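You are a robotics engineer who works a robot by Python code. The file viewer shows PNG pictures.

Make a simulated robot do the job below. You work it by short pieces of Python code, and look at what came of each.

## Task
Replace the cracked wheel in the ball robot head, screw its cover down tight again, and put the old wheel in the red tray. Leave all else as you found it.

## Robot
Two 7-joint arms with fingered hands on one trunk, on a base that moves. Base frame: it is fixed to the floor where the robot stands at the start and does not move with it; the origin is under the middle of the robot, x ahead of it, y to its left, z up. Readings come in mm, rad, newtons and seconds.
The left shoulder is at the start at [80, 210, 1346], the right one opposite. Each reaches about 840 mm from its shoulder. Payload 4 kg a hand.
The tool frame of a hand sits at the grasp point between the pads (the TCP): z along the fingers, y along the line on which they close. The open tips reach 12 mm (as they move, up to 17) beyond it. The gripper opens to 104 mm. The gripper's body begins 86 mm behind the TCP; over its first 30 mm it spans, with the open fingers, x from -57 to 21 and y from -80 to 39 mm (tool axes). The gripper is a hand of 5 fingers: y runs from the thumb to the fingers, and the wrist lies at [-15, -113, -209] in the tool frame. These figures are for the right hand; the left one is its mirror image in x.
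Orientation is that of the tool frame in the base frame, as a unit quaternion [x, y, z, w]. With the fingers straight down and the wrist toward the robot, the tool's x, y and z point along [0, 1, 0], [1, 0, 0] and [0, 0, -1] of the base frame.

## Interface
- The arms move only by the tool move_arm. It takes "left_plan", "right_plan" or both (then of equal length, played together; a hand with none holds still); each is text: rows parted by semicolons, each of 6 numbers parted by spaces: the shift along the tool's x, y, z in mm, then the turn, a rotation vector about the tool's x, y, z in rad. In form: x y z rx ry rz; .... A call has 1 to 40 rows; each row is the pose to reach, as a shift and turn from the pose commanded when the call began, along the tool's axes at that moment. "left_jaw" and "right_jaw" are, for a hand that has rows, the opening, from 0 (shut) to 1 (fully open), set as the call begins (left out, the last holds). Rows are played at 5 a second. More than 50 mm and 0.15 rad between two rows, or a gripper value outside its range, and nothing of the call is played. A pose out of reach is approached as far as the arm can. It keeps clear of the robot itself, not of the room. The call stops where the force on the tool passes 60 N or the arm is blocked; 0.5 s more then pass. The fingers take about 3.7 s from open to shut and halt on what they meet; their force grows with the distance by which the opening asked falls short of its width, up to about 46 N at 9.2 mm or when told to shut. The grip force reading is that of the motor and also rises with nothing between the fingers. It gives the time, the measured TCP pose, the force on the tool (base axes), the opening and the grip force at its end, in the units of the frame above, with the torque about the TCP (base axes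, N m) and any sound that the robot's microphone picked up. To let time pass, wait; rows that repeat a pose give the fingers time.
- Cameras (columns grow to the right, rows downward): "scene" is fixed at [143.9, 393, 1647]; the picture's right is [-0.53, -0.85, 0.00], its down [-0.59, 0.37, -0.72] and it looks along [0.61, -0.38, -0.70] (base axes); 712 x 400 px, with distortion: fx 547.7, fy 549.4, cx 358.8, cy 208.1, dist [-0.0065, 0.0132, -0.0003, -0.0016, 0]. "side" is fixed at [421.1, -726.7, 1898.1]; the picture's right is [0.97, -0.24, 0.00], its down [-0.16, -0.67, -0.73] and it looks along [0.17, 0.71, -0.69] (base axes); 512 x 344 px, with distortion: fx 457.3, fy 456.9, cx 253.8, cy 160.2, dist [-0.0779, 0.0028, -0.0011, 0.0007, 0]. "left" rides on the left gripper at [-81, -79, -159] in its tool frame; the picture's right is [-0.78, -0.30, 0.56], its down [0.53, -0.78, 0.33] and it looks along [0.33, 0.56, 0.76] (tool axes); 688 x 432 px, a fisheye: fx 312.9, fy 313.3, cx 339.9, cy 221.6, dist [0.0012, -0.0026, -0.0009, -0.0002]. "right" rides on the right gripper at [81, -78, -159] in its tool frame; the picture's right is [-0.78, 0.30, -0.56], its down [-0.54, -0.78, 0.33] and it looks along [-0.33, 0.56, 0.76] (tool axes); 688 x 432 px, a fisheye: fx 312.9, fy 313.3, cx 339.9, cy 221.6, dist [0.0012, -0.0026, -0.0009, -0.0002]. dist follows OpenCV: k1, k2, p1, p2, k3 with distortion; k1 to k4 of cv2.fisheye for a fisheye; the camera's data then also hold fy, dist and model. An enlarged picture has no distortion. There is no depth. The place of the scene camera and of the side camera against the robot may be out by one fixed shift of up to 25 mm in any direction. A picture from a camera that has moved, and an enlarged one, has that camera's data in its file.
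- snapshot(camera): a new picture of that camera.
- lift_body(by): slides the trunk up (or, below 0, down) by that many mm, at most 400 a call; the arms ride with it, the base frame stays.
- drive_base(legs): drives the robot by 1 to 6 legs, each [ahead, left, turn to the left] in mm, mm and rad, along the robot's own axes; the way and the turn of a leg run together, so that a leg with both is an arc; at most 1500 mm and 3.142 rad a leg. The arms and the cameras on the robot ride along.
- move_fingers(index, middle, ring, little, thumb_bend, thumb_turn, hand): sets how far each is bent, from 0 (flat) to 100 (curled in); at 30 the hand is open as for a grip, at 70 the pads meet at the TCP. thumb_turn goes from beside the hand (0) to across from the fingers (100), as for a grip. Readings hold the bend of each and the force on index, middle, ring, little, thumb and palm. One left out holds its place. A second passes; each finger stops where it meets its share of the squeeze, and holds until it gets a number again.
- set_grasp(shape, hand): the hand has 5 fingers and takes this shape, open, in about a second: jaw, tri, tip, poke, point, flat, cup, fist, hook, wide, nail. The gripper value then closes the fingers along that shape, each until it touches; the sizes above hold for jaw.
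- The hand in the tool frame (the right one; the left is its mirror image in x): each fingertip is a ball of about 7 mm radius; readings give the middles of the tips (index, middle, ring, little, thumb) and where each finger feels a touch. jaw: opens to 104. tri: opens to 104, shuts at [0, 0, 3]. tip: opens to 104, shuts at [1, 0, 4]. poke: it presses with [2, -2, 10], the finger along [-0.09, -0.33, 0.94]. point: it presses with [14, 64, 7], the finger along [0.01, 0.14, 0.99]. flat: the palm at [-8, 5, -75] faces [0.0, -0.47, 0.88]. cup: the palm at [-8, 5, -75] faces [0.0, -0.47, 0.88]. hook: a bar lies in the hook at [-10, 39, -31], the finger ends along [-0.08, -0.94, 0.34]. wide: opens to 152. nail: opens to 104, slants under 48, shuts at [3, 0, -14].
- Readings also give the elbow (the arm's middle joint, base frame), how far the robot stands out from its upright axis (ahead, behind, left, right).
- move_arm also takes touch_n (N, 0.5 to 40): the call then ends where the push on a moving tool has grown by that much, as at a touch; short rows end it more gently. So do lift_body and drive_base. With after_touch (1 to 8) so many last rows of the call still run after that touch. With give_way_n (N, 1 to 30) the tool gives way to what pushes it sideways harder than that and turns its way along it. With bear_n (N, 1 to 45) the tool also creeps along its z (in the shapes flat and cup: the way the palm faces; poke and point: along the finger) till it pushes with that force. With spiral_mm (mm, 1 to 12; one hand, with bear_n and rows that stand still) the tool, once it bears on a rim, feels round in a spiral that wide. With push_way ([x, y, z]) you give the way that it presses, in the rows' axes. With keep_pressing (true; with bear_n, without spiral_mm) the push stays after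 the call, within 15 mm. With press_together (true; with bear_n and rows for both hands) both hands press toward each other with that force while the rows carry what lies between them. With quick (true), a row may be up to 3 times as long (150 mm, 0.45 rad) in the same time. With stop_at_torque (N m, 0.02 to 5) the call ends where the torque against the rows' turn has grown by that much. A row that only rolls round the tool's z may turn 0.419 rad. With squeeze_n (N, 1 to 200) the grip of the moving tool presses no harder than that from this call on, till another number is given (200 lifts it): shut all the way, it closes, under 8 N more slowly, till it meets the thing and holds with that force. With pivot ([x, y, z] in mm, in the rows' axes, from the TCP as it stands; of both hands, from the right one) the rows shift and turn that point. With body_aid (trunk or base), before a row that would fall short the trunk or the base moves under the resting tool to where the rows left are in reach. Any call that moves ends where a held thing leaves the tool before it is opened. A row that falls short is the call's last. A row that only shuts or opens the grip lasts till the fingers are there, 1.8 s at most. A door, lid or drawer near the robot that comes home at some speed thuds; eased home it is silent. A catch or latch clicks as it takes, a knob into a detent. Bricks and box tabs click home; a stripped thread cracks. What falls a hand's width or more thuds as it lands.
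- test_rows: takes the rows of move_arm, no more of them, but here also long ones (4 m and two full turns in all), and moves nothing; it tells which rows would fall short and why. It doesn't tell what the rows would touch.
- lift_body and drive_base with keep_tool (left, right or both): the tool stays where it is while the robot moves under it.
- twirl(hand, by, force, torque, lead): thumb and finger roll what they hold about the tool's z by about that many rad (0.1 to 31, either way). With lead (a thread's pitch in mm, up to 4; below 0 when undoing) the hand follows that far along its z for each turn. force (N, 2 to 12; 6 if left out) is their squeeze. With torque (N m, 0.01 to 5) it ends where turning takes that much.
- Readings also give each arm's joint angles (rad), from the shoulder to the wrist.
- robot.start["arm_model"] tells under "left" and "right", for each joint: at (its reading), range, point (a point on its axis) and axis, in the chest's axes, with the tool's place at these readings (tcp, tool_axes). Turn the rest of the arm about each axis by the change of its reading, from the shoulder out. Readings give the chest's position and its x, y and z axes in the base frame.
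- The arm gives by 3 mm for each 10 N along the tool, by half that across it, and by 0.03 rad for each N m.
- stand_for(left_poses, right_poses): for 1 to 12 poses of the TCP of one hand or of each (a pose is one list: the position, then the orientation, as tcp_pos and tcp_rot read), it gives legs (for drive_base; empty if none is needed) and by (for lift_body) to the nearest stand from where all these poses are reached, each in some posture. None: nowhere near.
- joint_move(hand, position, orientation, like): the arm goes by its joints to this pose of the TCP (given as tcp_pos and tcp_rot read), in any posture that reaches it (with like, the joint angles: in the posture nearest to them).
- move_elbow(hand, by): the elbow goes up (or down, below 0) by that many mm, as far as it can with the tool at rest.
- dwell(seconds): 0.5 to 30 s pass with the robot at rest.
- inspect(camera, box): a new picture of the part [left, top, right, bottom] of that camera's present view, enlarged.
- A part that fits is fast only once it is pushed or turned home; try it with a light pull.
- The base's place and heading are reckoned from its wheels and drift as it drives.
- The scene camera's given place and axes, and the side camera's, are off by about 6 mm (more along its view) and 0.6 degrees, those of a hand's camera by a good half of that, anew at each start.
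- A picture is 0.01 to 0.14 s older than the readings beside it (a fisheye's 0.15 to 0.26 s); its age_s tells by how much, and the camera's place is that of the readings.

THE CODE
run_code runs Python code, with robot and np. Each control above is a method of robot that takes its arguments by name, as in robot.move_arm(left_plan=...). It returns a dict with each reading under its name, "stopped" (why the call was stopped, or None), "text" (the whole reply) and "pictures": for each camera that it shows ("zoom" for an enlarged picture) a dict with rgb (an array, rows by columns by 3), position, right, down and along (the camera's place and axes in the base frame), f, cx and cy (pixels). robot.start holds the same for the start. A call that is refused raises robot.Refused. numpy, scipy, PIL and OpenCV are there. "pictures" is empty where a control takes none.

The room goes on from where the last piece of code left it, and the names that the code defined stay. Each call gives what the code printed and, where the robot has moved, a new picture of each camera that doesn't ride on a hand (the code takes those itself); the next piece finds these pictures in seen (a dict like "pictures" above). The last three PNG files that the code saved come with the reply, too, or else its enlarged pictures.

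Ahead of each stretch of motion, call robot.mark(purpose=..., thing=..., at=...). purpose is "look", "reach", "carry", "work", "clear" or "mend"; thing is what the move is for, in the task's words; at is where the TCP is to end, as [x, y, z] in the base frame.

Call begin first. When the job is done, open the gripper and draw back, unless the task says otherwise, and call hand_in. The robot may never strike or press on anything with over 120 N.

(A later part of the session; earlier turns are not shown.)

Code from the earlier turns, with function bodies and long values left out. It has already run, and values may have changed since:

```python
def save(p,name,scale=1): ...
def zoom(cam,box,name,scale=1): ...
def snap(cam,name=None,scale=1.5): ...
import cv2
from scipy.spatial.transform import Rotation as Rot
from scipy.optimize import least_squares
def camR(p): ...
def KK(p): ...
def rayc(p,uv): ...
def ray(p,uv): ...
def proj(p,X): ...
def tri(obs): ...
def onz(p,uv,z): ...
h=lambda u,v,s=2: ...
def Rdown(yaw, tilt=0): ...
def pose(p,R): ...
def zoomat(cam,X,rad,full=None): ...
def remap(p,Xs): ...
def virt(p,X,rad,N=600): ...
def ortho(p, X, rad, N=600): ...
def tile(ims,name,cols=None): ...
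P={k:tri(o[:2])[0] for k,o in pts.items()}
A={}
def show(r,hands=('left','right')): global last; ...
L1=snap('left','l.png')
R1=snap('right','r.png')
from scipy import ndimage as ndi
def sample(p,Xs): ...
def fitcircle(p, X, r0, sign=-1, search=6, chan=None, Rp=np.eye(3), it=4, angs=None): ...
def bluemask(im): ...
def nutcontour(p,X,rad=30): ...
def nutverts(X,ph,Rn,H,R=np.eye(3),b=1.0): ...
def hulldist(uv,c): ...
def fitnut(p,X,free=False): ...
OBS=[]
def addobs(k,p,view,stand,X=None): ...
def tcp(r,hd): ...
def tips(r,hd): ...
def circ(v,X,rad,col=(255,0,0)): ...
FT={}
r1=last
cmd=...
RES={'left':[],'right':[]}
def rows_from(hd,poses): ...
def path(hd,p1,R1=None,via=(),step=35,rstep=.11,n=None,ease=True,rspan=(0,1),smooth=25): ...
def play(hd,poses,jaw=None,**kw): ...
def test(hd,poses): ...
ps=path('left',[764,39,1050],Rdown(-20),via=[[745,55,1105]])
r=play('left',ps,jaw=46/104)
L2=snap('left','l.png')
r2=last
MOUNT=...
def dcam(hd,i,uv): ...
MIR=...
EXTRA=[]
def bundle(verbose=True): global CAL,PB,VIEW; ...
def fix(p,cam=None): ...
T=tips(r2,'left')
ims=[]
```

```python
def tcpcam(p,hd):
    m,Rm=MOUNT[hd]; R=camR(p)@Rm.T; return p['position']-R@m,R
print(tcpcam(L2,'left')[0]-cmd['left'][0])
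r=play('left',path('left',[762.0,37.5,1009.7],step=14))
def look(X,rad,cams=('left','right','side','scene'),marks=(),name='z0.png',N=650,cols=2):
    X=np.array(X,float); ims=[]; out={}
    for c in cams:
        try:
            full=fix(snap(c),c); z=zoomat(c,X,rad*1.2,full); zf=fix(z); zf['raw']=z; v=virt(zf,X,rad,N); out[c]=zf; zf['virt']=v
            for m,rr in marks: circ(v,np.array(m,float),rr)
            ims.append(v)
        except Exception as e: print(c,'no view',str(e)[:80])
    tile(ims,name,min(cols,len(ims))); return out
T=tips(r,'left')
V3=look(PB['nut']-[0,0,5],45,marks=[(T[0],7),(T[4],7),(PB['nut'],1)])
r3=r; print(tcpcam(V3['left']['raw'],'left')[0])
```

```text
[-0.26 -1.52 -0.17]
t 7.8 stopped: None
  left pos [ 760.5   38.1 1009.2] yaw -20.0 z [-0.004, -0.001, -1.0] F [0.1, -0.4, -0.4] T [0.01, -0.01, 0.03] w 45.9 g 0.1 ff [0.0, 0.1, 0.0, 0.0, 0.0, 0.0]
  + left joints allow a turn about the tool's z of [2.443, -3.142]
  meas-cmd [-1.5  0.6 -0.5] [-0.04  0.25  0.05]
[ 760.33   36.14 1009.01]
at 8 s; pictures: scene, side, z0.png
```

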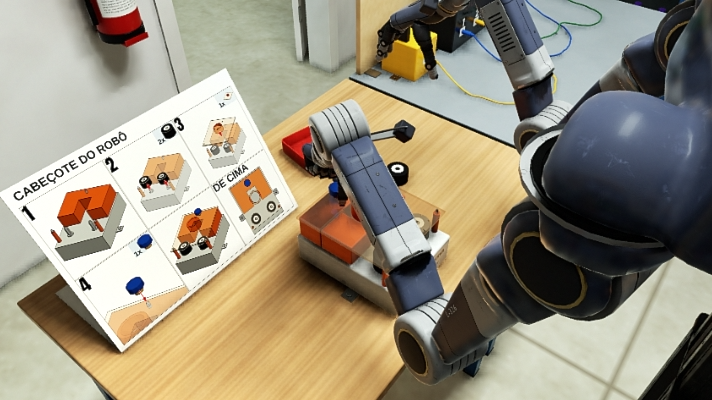

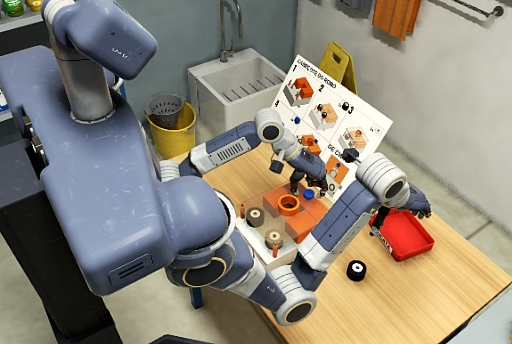

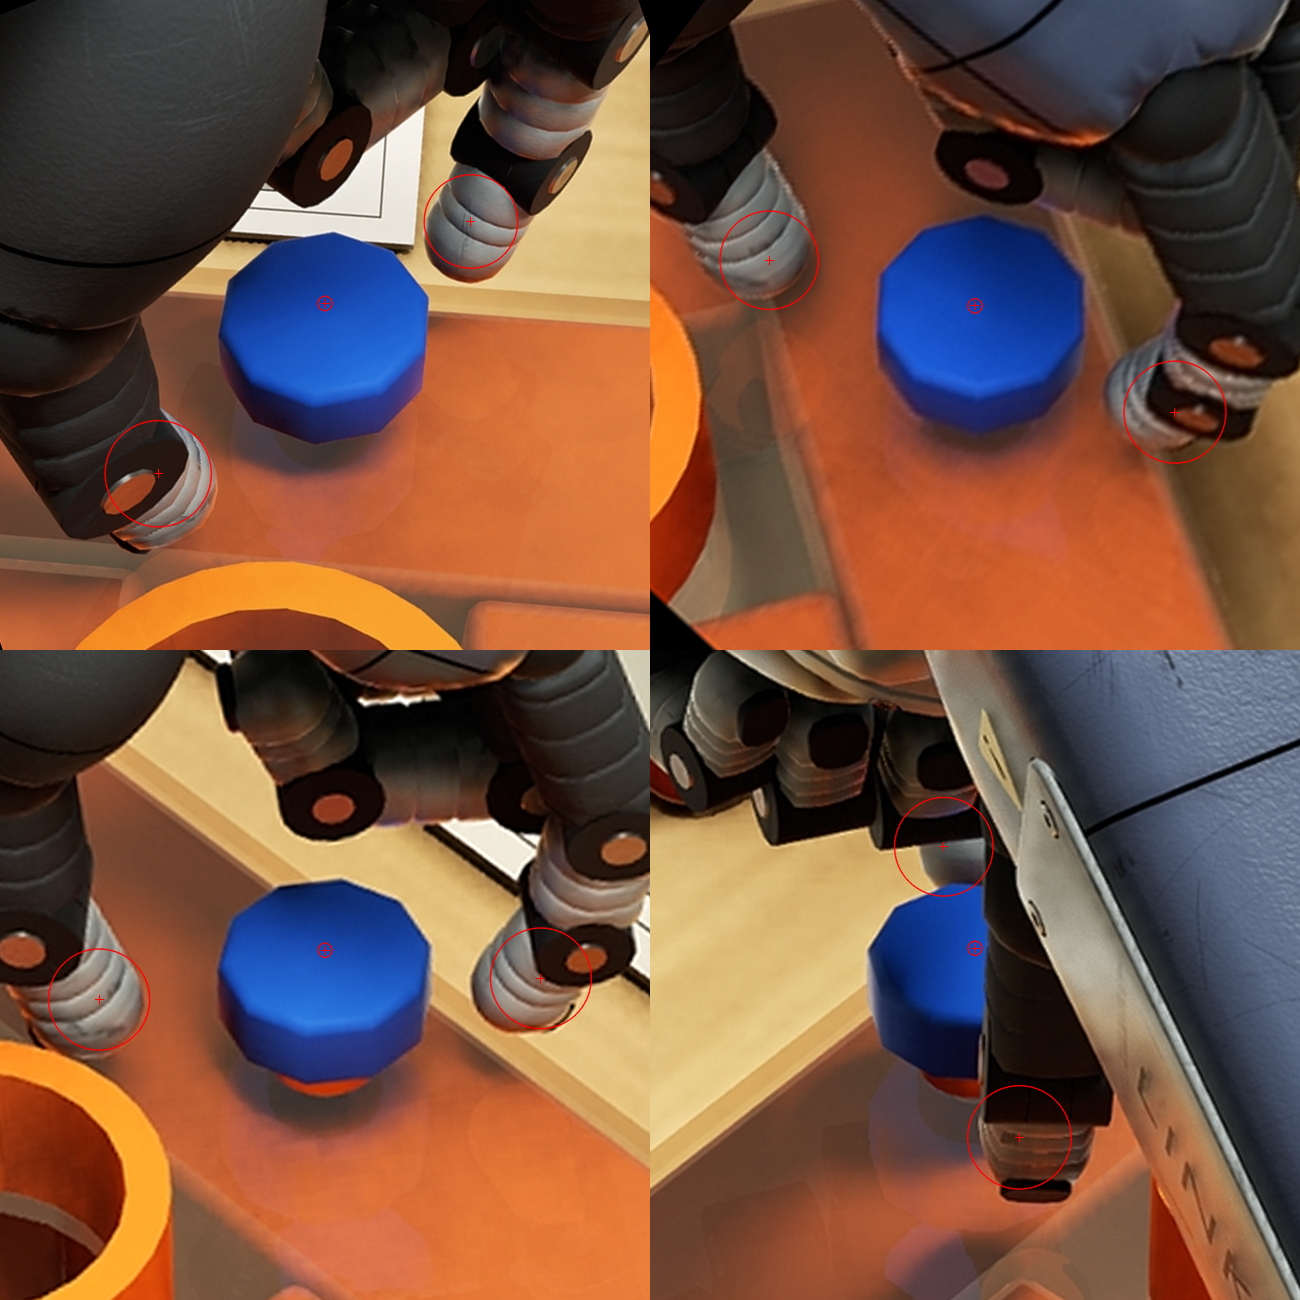

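```python
MOUNT['left']=(np.array([-82.6,-77.7,-158.6]),MOUNT['left'][1]); MOUNT['right']=(np.array([82.6,-77.7,-158.6]),MOUNT['right'][1])
L3=snap('left')
for k,rad in [('nut',28),('old',35),('new',38),('ring',40)]:
    try: addobs(k,zoomat('left',PB[k],rad,fix(L3,'left')),'left3',1,PB[k])
    except Exception as e: print(k,e)
robot.mark(purpose='work',thing='thumb nut of the cover',at=[761,38,1016])
r=robot.twirl(hand='left',by=-12.6,force=8,lead=-1.0); show(r,('left',)); print(r['left_fingertips'])
T=tips(r,'left')
V4=look(PB['nut']-[0,0,5],45,marks=[(PB['nut'],1)])
```

```text
nut left left3 [ 762.8    36.37 1012.29] [20.18 14.57 11.79  0.66]
old left left3 [645.94 -53.35 975.34] [12.81  0.04]
new left left3 [ 840.09 -152.7   911.81] [12.82  0.04]
ring left left3 [ 700.15   13.12 1015.26] [21.51  0.04]
t 69.5 stopped: None
  left pos [ 765.2   39.2 1015.4] yaw -17.7 z [-0.008, -0.013, -1.0] F [-1.2, 0.2, -0.1] T [0.01, 0.02, -0.01] w 37.0 g 0.2 ff [0.0, 0.0, 0.0, 0.0, 0.1, 0.0]
  + left_mean force [0.14, 0.16, -0.06]
  + right_mean force [-0.03, -0.1, -0.11]
  + fingers rolled -12.601
  + strokes 6
[[0.2, 24.7, 4.2], [8.3, -4.6, -46.6], [24.9, -7.0, -55.0], [37.0, -7.5, -61.0], [0.2, -25.4, 2.6]]
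at 70 s; pictures: scene, side, z0.png
```

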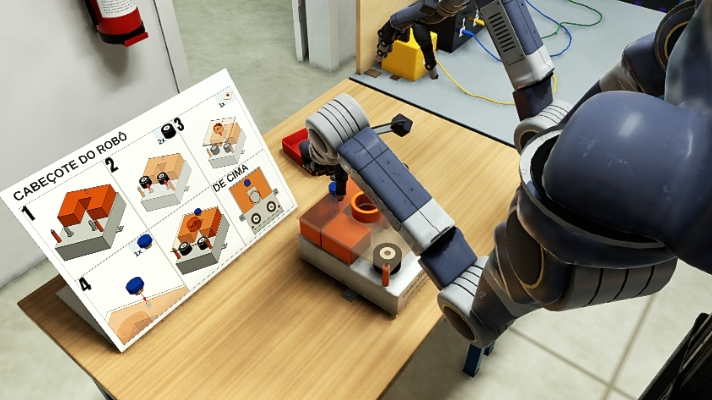

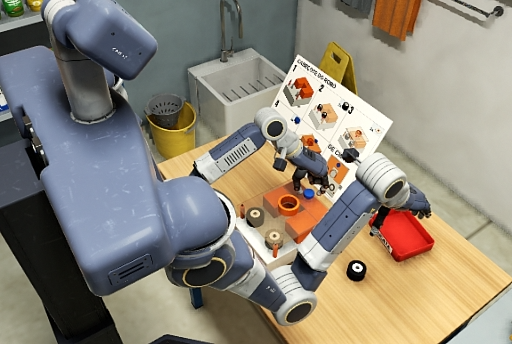

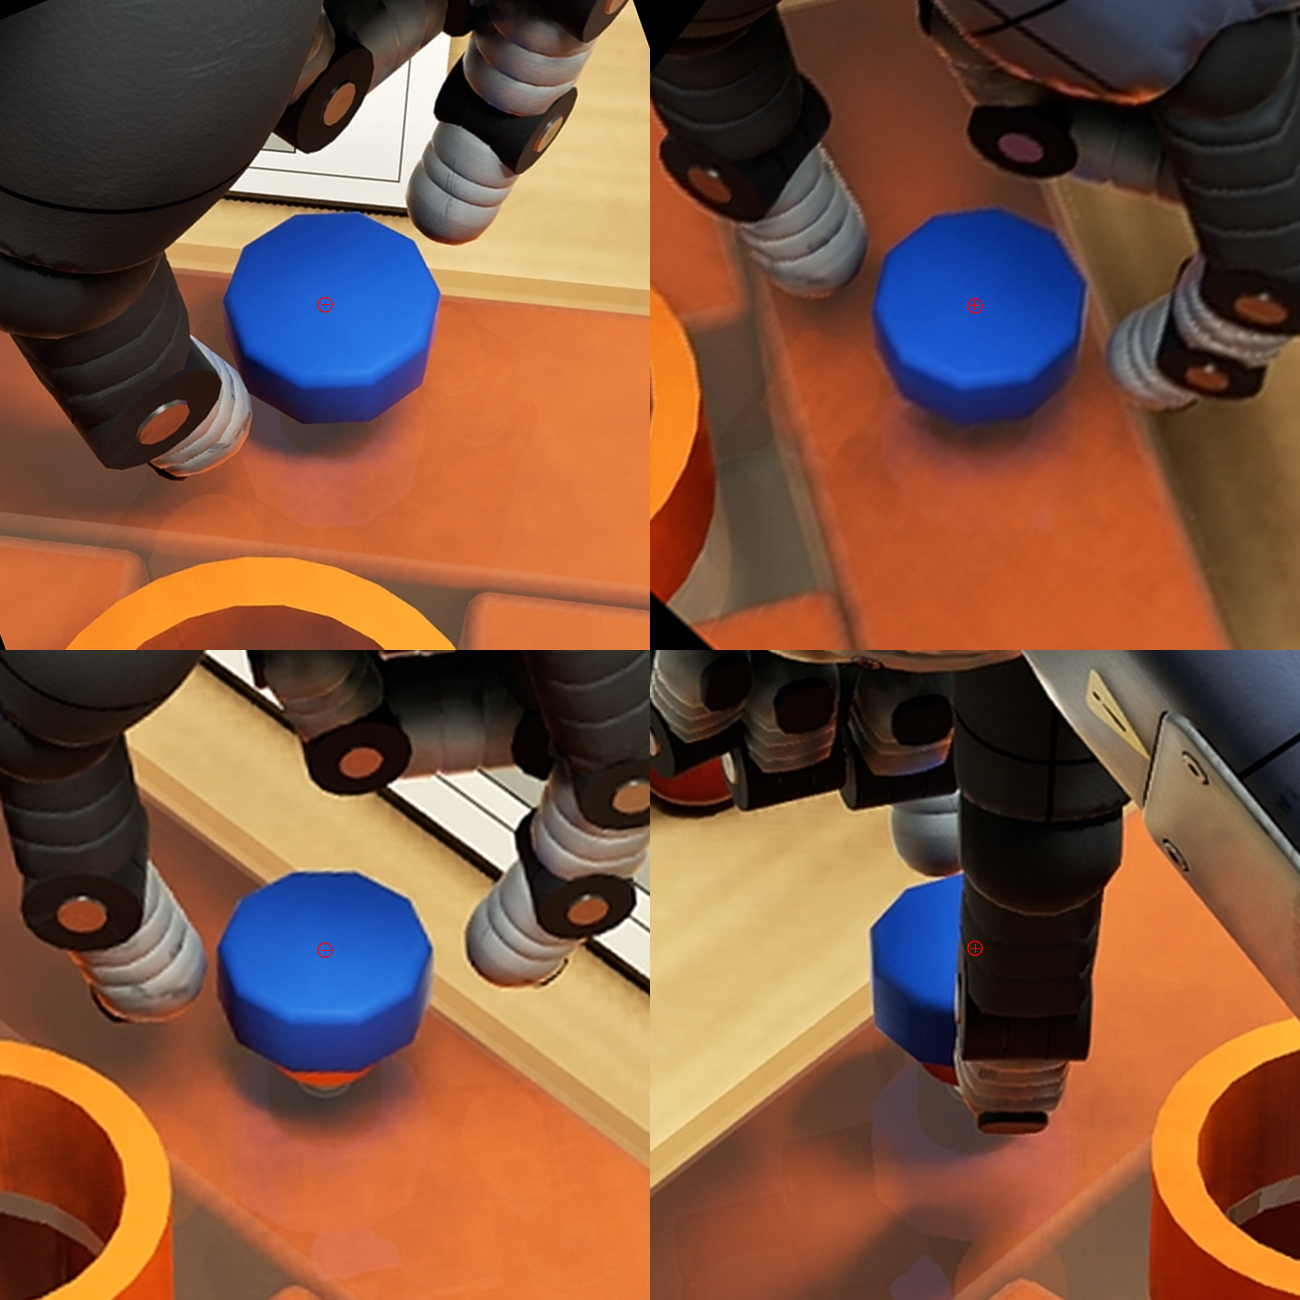

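```python
r4=last; print(r4['text'])
bundle()
def nutfit3(views,X,tilt=False,Rn=14.65,H=11.8,verbose=True):
    cs=[nutcontour(p,np.array(X)-[0,0,5]) for p in views]; best=None
    for ph in np.radians([0,12,24]):
        def f(q):
            R=Rot.from_rotvec([q[4],q[5],0]).as_matrix() if tilt else np.eye(3)
            d=np.concatenate([hulldist(proj(v,nutverts(q[:3],q[3],Rn,H,R)),c) for v,c in cs])
            return np.r_[d,q[4:]*.01]
        s=least_squares(f,np.r_[X,ph,0,0],loss='soft_l1',f_scale=3); s=least_squares(f,s.x,loss='cauchy',f_scale=1)
        if best is None or s.cost<best.cost: best=s
    q=best.x
    if verbose: print('nut top',q[:3],'ph %.1f'%(np.degrees(q[3])%36),'tilt',np.degrees(q[4:]),'res %.2f'%np.median(abs(best.fun)))
    return q
for V in (V3,V4):
    nutfit3([fix(V[c]['raw']) for c in ('side','scene')],PB['nut'])
    nutfit3([fix(V[c]['raw']) for c in ('side','right')],PB['nut'])
    nutfit3([fix(V[c]['raw']) for c in ('left',)],PB['nut'])
    print(tcpcam(V['left']['raw'],'left')[0])
```

```text
t: 69.5
left_tcp_pos: [765.2, 39.2, 1015.4]
left_tcp_rot: [0.807, 0.59, -0.007, 0.003]
left_force: [-1.2, 0.2, -0.1]
left_mean force: [0.14, 0.16, -0.06]
left_ft_torque: [0.01, 0.02, -0.01]
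left_gripper_width: 37.0
left_grasp_force: 0.2
left_shape: tip
left_bend: [56.0, 93.0, 95.0, 96.0, 56.0, 100.0]
left_finger forces: [0.0, 0.0, 0.0, 0.0, 0.1, 0.0]
left_fingertips: [[0.2, 24.7, 4.2], [8.3, -4.6, -46.6], [24.9, -7.0, -55.0], [37.0, -7.5, -61.0], [0.2, -25.4, 2.6]]
left_joint angles: [-0.716, 0.518, 0.522, 1.576, 0.045, -1.457, -0.471]
left_elbow: [406.2, 22.5, 1075.6]
right_tcp_pos: [873.1, -183.7, 1130.1]
right_tcp_rot: [0.571, 0.821, 0.0, -0.001]
right_force: [0.2, 0.7, 0.1]
right_mean force: [-0.03, -0.1, -0.11]
right_ft_torque: [0.03, -0.02, -0.01]
right_gripper_width: 103.9
right_grasp_force: 0.2
right_shape: jaw
right_bend: [30.0, 30.0, 30.0, 30.0, 30.0, 97.0]
right_finger forces: [0.0, 0.0, 0.1, 0.0, 0.1, 0.0]
right_fingertips: [[6.3, 58.5, 2.9], [-11.4, 58.7, 3.8], [-27.6, 58.8, 0.8], [-42.7, 56.5, -19.1], [0.2, -58.5, 2.3]]
right_joint angles: [0.215, 0.667, -0.098, 1.78, 0.136, -1.798, -0.044]
right_elbow: [600.9, -290.9, 1100.8]
trunk travel left (down, up): [-721.0, 119.0]
robot x, y, heading: [280.3, -142.8, 0.355]
stands out: [616.0, 270.0, 300.0, 307.0]
chest position: [285.8, -143.3, 1347.4]
chest axes: [[0.9373, 0.3484, -0.0026], [-0.3484, 0.9373, 0.0006], [0.0026, 0.0003, 1.0]]
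fingers rolled: -12.601
strokes: 6
cost 16.94434839199034 odo [-1.01  0.49  0.12]
good [613.18  30.96 973.22] [0.96 0.73 1.79]
new [ 840.16 -152.59  909.08] [1.41 0.58 1.98]
nut [ 762.78   39.21 1010.32] [1.22 0.66 1.72]
old [643.71 -51.57 973.2 ] [0.97 0.53 1.79]
ring [ 698.93   15.73 1013.35] [1.06 0.62 1.71]
left [-0.07  2.95 -0.17  0.08 -0.02  0.2 ] [1.01 0.84 1.27 0.1  0.09 0.09]
right [ 2.19 -0.21  1.63  0.26 -0.05 -0.04] [1.03 0.89 1.28 0.1  0.11 0.1 ]
scene [  8.92  -8.54 -14.9   -0.3    0.07   0.05] [1.96 1.95 3.2  0.1  0.1  0.12]
side [  1.52  -4.52 -10.48   0.13   0.08  -0.51] [3.76 4.02 3.73 0.19 0.18 0.09]
left0 [-0.25 -0.04  0.06 -0.05  0.02 -0.04]
left1 [ 0.53  0.31 -1.02  0.03  0.03 -0.04]
left2 [-0.27  0.28 -0.23  0.04 -0.03  0.03]
left3 [-0.39 -0.17  1.26 -0.03 -0.02  0.03]
right0 [ 0.21  0.06  0.22  0.06 -0.02  0.03]
right1 [ 0.19 -0.41 -0.36 -0.05 -0.02 -0.01]
nut top [ 762.73   39.29 1010.06] ph 20.4 tilt [0. 0.] res 1.96
nut top [ 763.52   41.23 1007.97] ph 20.4 tilt [0. 0.] res 2.22
nut top [ 762.08   38.87 1010.67] ph 20.0 tilt [0. 0.] res 0.94
[ 760.06   37.73 1009.21]
nut top [ 762.76   39.26 1012.18] ph 11.9 tilt [0. 0.] res 2.04
nut top [ 763.37   40.9  1010.44] ph 12.3 tilt [0. 0.] res 2.54
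nut top [ 763.41   38.56 1013.91] ph 11.9 tilt [0. 0.] res 0.95
[ 765.38   39.71 1014.09]
at 70 s; pictures: none, as the robot has not moved
```

```python
p,R=tcp(r4,'left'); pc,Rc=tcpcam(V4['left']['raw'],'left')
cmd['left']=[(p+pc)/2,Rot.from_matrix(np.array([R,Rc])).mean().as_matrix()]
NX=np.array([762.6,39.0]); nz=1012.3
def hold(hd,n=1): return [(cmd[hd][0].copy(),cmd[hd][1].copy())]*n
ps=path('left',[*NX,nz-2.5],Rdown(-95),via=[[*NX,nz+.5]],n=12,smooth=1)
test('left',ps)
r=play('left',ps,jaw=38/104); print(r['left_joint angles'],r['left_elbow'])
r=play('left',hold('left'),jaw=0,squeeze_n=8); print(r['left_fingertips'])
V5=look([*NX,nz-5],45,marks=[([*NX,nz],1)])
```

```text
every row is in reach
left fingertips at the last pose, as now bent (base frame): [[761.0, 13.0, 1005.0], [771.0, 41.0, 1056.0], [788.0, 43.0, 1064.0], [800.0, 43.0, 1071.0], [765.0, 64.0, 1006.0]]
t 72.4 stopped: None
  left pos [ 763.7   37.1 1008.7] yaw -95.2 z [0.002, 0.004, -1.0] F [-0.3, 0.5, 0.2] T [-0.01, -0.02, -0.02] w 38.6 g 0.0 ff [0.0, 0.1, 0.1, 0.0, 0.0, 0.0]
  + left joints allow a turn about the tool's z of [1.047, -4.363]
  meas-cmd [ 1.1 -1.9 -1.1] [ 0.22 -0.12 -0.16]
[-0.361, 0.883, 0.304, 0.92, 0.412, -1.927, -1.717] [499.7, 77.6, 1140.2]
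t 73.9 stopped: None
  left pos [ 762.8   37.6 1009.2] yaw -95.0 z [0.0, -0.0, -1.0] F [-0.6, -0.1, -0.4] T [0.03, 0.0, 0.01] w 27.0 g 4.2 ff [2.9, 0.1, 0.1, 0.0, 2.9, 0.0]
  + left_mean force [-0.13, 0.14, 0.07]
  + left_touch [[1.1, 12.7, 3.9], None, None, None, [1.2, -16.2, 3.4]]
  + right_mean force [-0.14, -0.03, 0.08]
  + left joints allow a turn about the tool's z of [1.047, -4.363]
  meas-cmd [ 0.2 -1.4 -0.6] [ 0.    0.   -0.04]
[[-0.5, 19.1, 4.2], [8.1, -3.0, -52.1], [25.0, -7.6, -58.5], [35.4, -7.6, -65.5], [0.2, -21.7, 3.7]]
at 74 s; pictures: scene, side, z0.png
```

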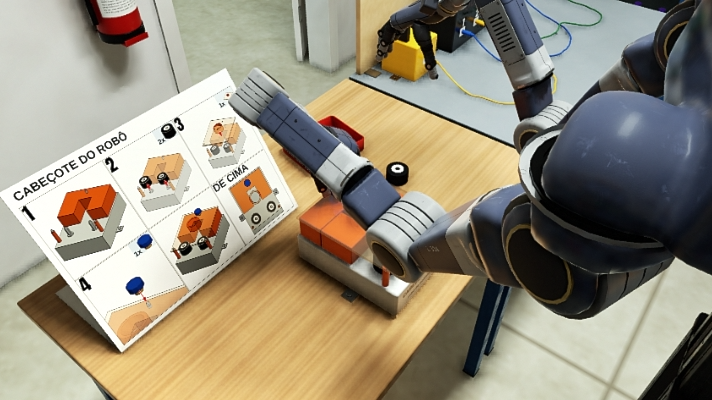

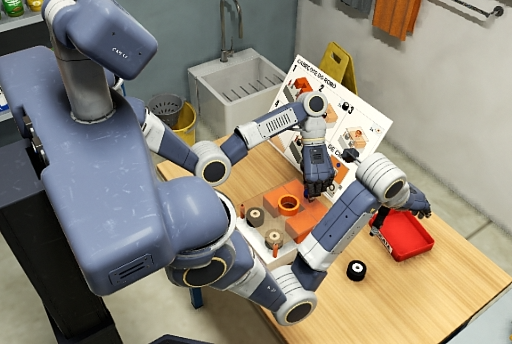

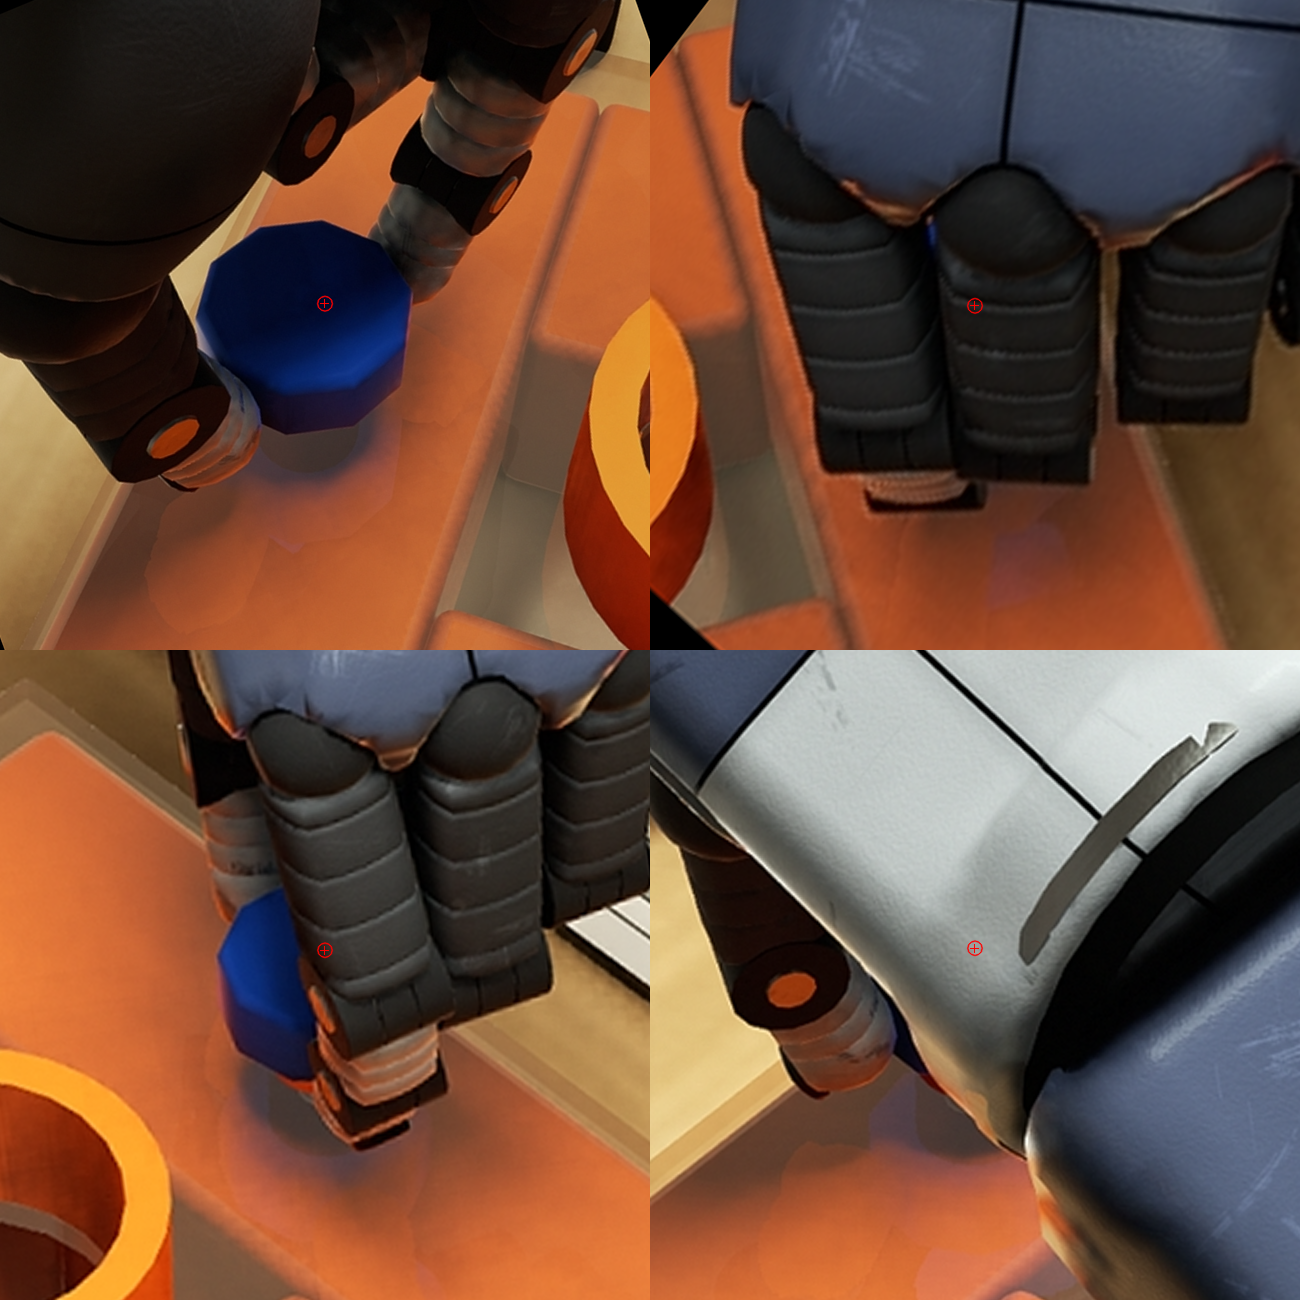

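```python
r5=last
L5=snap('left','l.png')
def bluemask(im):
    im=im.astype(float); return (im[...,2]>im[...,0]*1.0+8)&(im[...,2]>im[...,1]*1.25)
for k,rad in [('old',35),('new',38),('ring',40),('good',35)]:
    try: addobs(k,zoomat('left',PB[k],rad,fix(L5,'left')),'left5',1,PB[k])
    except Exception as e: print(k,e)
print(tcpcam(L5,'left')[0])
bundle()
q=nutfit3([fix(V5['left']['raw'])],PB['nut'])
print(fitnut(fix(V5['left']['raw']),PB['nut']+[0,0,2.1]))
```

```text
old left left5 [644.34 -54.08 973.2 ] [13.05  0.04]
new left left5 [ 837.33 -155.83  909.08] [12.92  0.35]
ring left left5 [ 699.73   13.76 1013.35] [21.98  0.04]
good left left5 [613.47  28.8  973.22] [13.04  0.04]
[ 764.25   38.44 1008.67]
cost 83.73771430233087 odo [-0.31  0.41  0.05]
good [614.34  29.85 973.7 ] [0.51 0.47 1.58]
new [ 840.01 -153.15  909.6 ] [0.72 0.55 1.71]
nut [ 763.7    38.   1010.35] [0.55 0.41 1.56]
old [644.96 -52.62 973.61] [0.5  0.42 1.58]
ring [ 700.2    14.59 1013.37] [0.48 0.39 1.54]
left [-0.23  0.68  0.12 -0.19  0.07  0.2 ] [0.85 0.66 1.13 0.08 0.07 0.08]
right [ 2.57 -1.69  3.07  0.13 -0.17 -0.11] [0.91 0.73 1.17 0.1  0.1  0.1 ]
scene [  6.87 -12.23 -11.25  -0.46   0.22  -0.03] [1.52 1.61 2.5  0.07 0.09 0.11]
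side [10.01  0.8  -7.7   0.35 -0.23 -0.36] [3.59 3.96 2.86 0.18 0.17 0.09]
left0 [-0.3   0.28  0.23 -0.1  -0.04 -0.09]
left1 [ 1.07 -0.27 -1.48  0.03  0.07 -0.17]
left2 [ 0.3   0.6  -0.85 -0.03 -0.01 -0.1 ]
left3 [ 0.    0.2   0.74 -0.11 -0.01 -0.09]
left5 [-1.47  0.48  1.72  0.04 -0.15  0.41]
right0 [ 0.29 -0.27  0.55  0.08 -0.04  0.08]
right1 [ 0.09 -0.99 -0.96 -0.12  0.04 -0.09]
nut top [ 765.91   37.   1009.43] ph 11.1 tilt [0. 0.] res 2.20
(array([ 764.36,   39.1 , 1012.45]), np.float64(12.44975666711493), np.float64(14.70207710569765), np.float64(7.889951429551361), np.float64(1.363077591441959))
at 74 s; pictures: l.png
```

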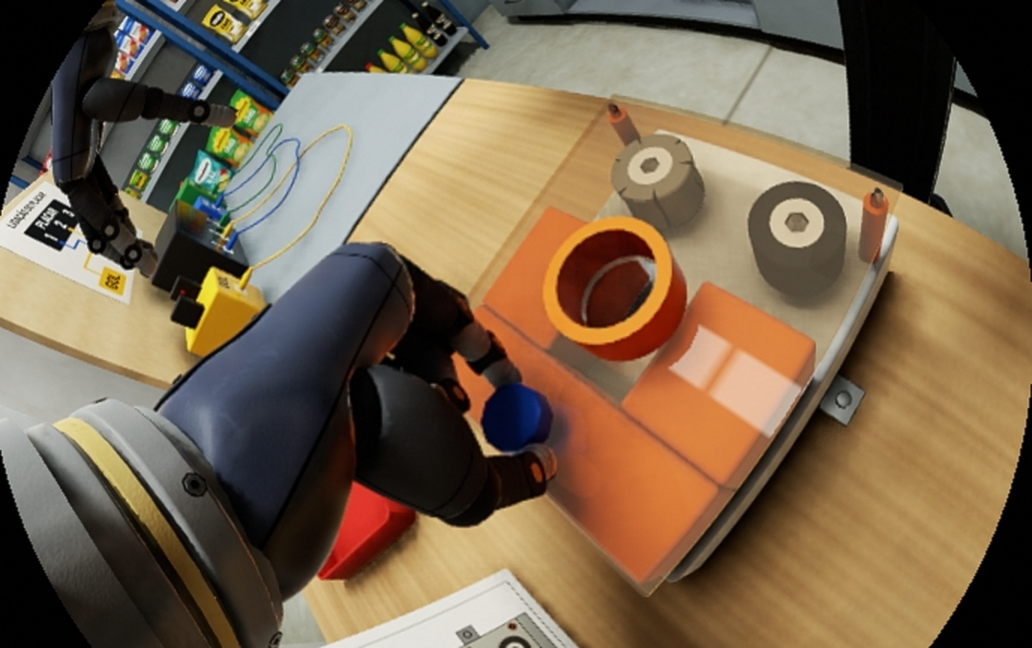

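```python
OBS=[o for o in OBS if not(o[0]=='new' and o[2]=='left5')]
bundle()
print(fitnut(fix(V5['left']['raw']),PB['nut']+[0,0,2.1]))
```

```text
cost 19.403215111651647 odo [-0.78  0.42  0.11]
good [614.51  30.71 973.34] [0.51 0.47 1.58]
new [ 841.41 -152.77  909.24] [0.73 0.57 1.72]
nut [ 764.07   38.98 1010.4 ] [0.55 0.42 1.56]
old [645.   -51.79 973.35] [0.51 0.42 1.58]
ring [ 700.23   15.5  1013.43] [0.49 0.4  1.54]
left [-0.34  1.9   0.37  0.07 -0.    0.19] [0.87 0.68 1.14 0.08 0.08 0.09]
right [ 2.39 -1.18  2.26  0.25 -0.02 -0.06] [0.92 0.74 1.17 0.1  0.1  0.1 ]
scene [  8.3   -9.46 -13.95  -0.3    0.08   0.04] [1.63 1.76 2.52 0.09 0.09 0.11]
side [ 2.33 -4.74 -9.97  0.12  0.1  -0.51] [3.67 4.   2.87 0.18 0.17 0.09]
left0 [-0.24 -0.    0.04 -0.06  0.02 -0.04]
left1 [ 0.7  -0.07 -1.07  0.02  0.03 -0.05]
left2 [-0.06  0.58 -0.2   0.05 -0.04  0.03]
left3 [-0.18  0.14  1.29 -0.02 -0.03  0.03]
left5 [-0.7   0.07 -0.05  0.02  0.03 -0.01]
right0 [ 0.21  0.02  0.26  0.07 -0.02  0.02]
right1 [ 0.28 -0.7  -0.33 -0.08 -0.03 -0.02]
(array([ 764.81,   39.13, 1012.5 ]), np.float64(12.551839937814835), np.float64(14.668781713331974), np.float64(7.960086550168737), np.float64(1.330618703122056))
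at 74 s; pictures: none, as the robot has not moved
```

```python
AX=np.array([763.5,40.0])
def yawof(R): return np.degrees(np.arctan2(R[1,1],R[0,1]))
def arc(hd,ax,dyaw,dz=0,n=15,pull=0):
    p0,R0_=cmd[hd]; u=np.arange(1,n+1)/n; u=0.85*u+0.15*(3*u**2-2*u**3); out=[]
    for a in u:
        Q=Rot.from_euler('z',dyaw*a,degrees=True).as_matrix(); c=np.array([ax[0],ax[1],p0[2]])
        out.append((c+Q@(p0-c)+[0,0,dz*a+pull*a*a],Q@R0_))
    return out
SIDEFULL=fix(snap('side'),'side')
def nutheight():
    z=fix(zoomat('side',PB['nut'],50,SIDEFULL)); v,c=nutcontour(z,PB['nut']-[0,0,2]); best=None
    for ph in np.radians([0,12,24]):
        f=lambda q:hulldist(proj(v,nutverts(np.array([*PB['nut'][:2],q[0]])+q[2]*v['right'],q[1],14.75,12)),c)
        s=least_squares(f,[PB['nut'][2]+3,ph,0],loss='soft_l1',f_scale=2); s=least_squares(f,s.x,loss='cauchy',f_scale=1)
        if best is None or s.cost<best.cost: best=s
    print('  nut rise %.2f ph %.1f side %.2f res %.2f'%(best.x[0]-PB['nut'][2],np.degrees(best.x[1])%36,best.x[2],np.median(abs(best.fun))))
    return best.x[0]-PB['nut'][2]
r=play('left',arc('left',AX,115,.32,15,pull=1.5)); print(r['left_fingertips'])
nutheight()
V6=look([*NX,nz-5],45,marks=[([*PB['nut'][:2],nz],1)])
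```

```text
t 77.3 stopped: None
  left pos [ 765.1   39.5 1009.6] yaw 20.0 z [0.0, 0.0, -1.0] F [2.1, -1.0, -3.4] T [-0.03, -0.02, -0.03] w 26.5 g 7.8 ff [6.7, 0.1, 0.1, 0.1, 6.3, 0.1]
  + left_touch [[-0.1, 13.3, 3.7], None, None, None, [1.6, -16.0, 3.0]]
  + left joints allow a turn about the tool's z of [2.967, -2.269]
  meas-cmd [ 0.31 -0.11 -2.02] [-0.   -0.   -0.05]
[[-1.2, 17.8, 3.6], [7.5, -2.7, -58.3], [25.2, -3.4, -64.8], [37.0, -5.3, -71.0], [0.5, -20.4, 3.0]]
  nut rise 2.09 ph 16.3 side 0.24 res 1.20
at 77 s; pictures: scene, side, z0.png
```

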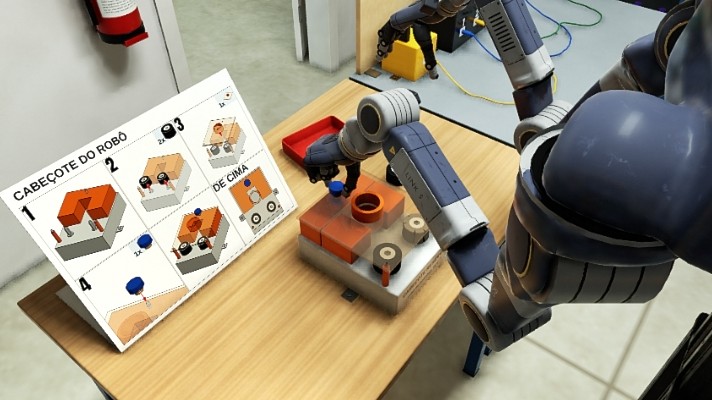

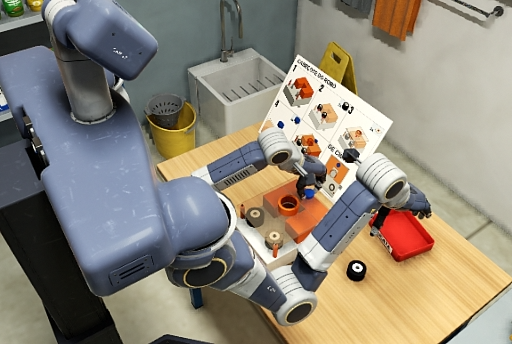

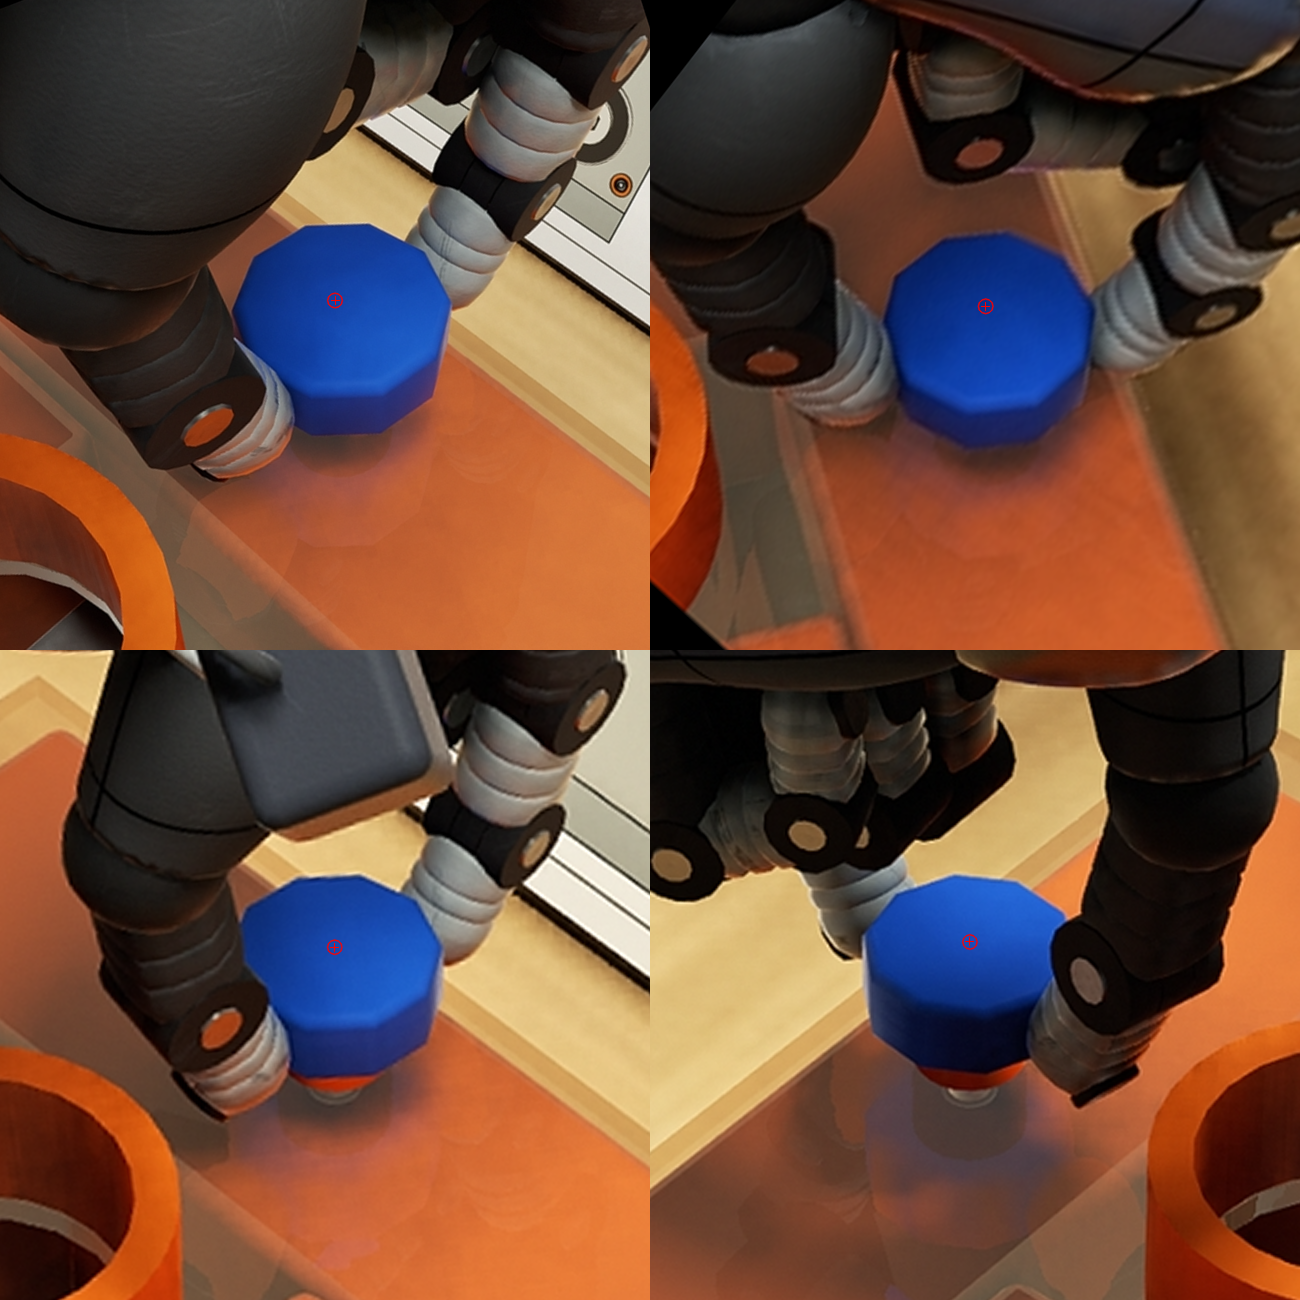

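```python
AX=np.array([763.9,39.9]); zc=cmd['left'][0][2]-1.5; rise=2.09
def swing(hd,xy,z,yaw,n=10,pre=2):
    p0,R0_=cmd[hd]; y0=yawof(R0_); p1=np.array([xy[0],xy[1],z]); u=np.arange(1,n+1)/n; u=0.5*u+0.5*(3*u**2-2*u**3)
    return [(p0+(p1-p0)*(i+1)/pre,R0_) for i in range(pre)]+[(p1,Rdown(y0+(yaw-y0)*a)) for a in u]
def undo_stroke():
    global zc,rise
    play('left',swing('left',AX,zc,-95),jaw=37/104)
    r=play('left',hold('left',2),jaw=0,squeeze_n=8)
    if not 24<r['left_gripper_width']<30:
        r=play('left',hold('left',2))
        if not 24<r['left_gripper_width']<30: return 'grip?'
    r=play('left',arc('left',AX,115,.32,15,pull=1.5)); zc+=.32
    new=nutheight(); d=new-rise; rise=new
    if r['stopped']: return 'stopped'
    if d>.8 or r['left_force'][2]>-1.2: return 'free?'
    if d<.1: return 'no rise'
for i in range(4):
    s=undo_stroke(); print('== stroke',i,s)
    if s: break
V6=look([*NX,nz-5],45,marks=[([*PB['nut'][:2],nz],1)])
```

```text
t 80.9 stopped: None
  left pos [ 763.7   39.1 1007.8] yaw -95.3 z [0.0, -0.0, -1.0] F [-0.1, -0.4, -0.5] T [0.0, 0.0, 0.01] w 36.6 g 0.1 ff [0.0, 0.0, 0.0, 0.0, 0.0, 0.0]
  + left joints allow a turn about the tool's z of [1.047, -4.363]
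  meas-cmd [-0.2  -0.8  -2.32] [ 0.    0.   -0.27]
t 82.6 stopped: None
  left pos [ 765.3   38.8 1009.7] yaw -95.0 z [0.002, -0.0, -1.0] F [0.3, -1.5, -0.3] T [-0.03, 0.0, -0.04] w 24.0 g 8.5 ff [8.4, 0.0, 0.0, 0.0, 6.7, 0.0]
  + left_mean force [-0.35, -1.13, -0.03]
  + left_touch [[0.3, 15.7, 4.8], None, None, None, [-1.4, -14.0, 2.4]]
  + right_mean force [0.14, -0.16, -0.02]
  + left joints allow a turn about the tool's z of [1.047, -4.363]
  meas-cmd [ 1.4  -1.1  -0.42] [-0.   -0.11 -0.04]
t 83.2 stopped: None
  left pos [ 765.3   38.8 1009.7] yaw -95.0 z [0.002, -0.0, -1.0] F [0.4, -1.5, 0.7] T [-0.07, -0.01, 0.0] w 24.0 g 8.4 ff [8.4, 0.1, 0.0, 0.1, 6.8, 0.0]
  + left_mean force [-0.17, -1.69, 0.01]
  + left_touch [[-0.3, 14.2, 5.0], None, None, None, [-1.3, -14.2, 2.9]]
  + right_mean force [0.05, -0.06, 0.19]
  + left joints allow a turn about the tool's z of [1.047, -4.363]
  meas-cmd [ 1.4  -1.1  -0.42] [-0.   -0.11 -0.04]
== stroke 0 grip?
at 83 s; pictures: scene, side, z0.png
```

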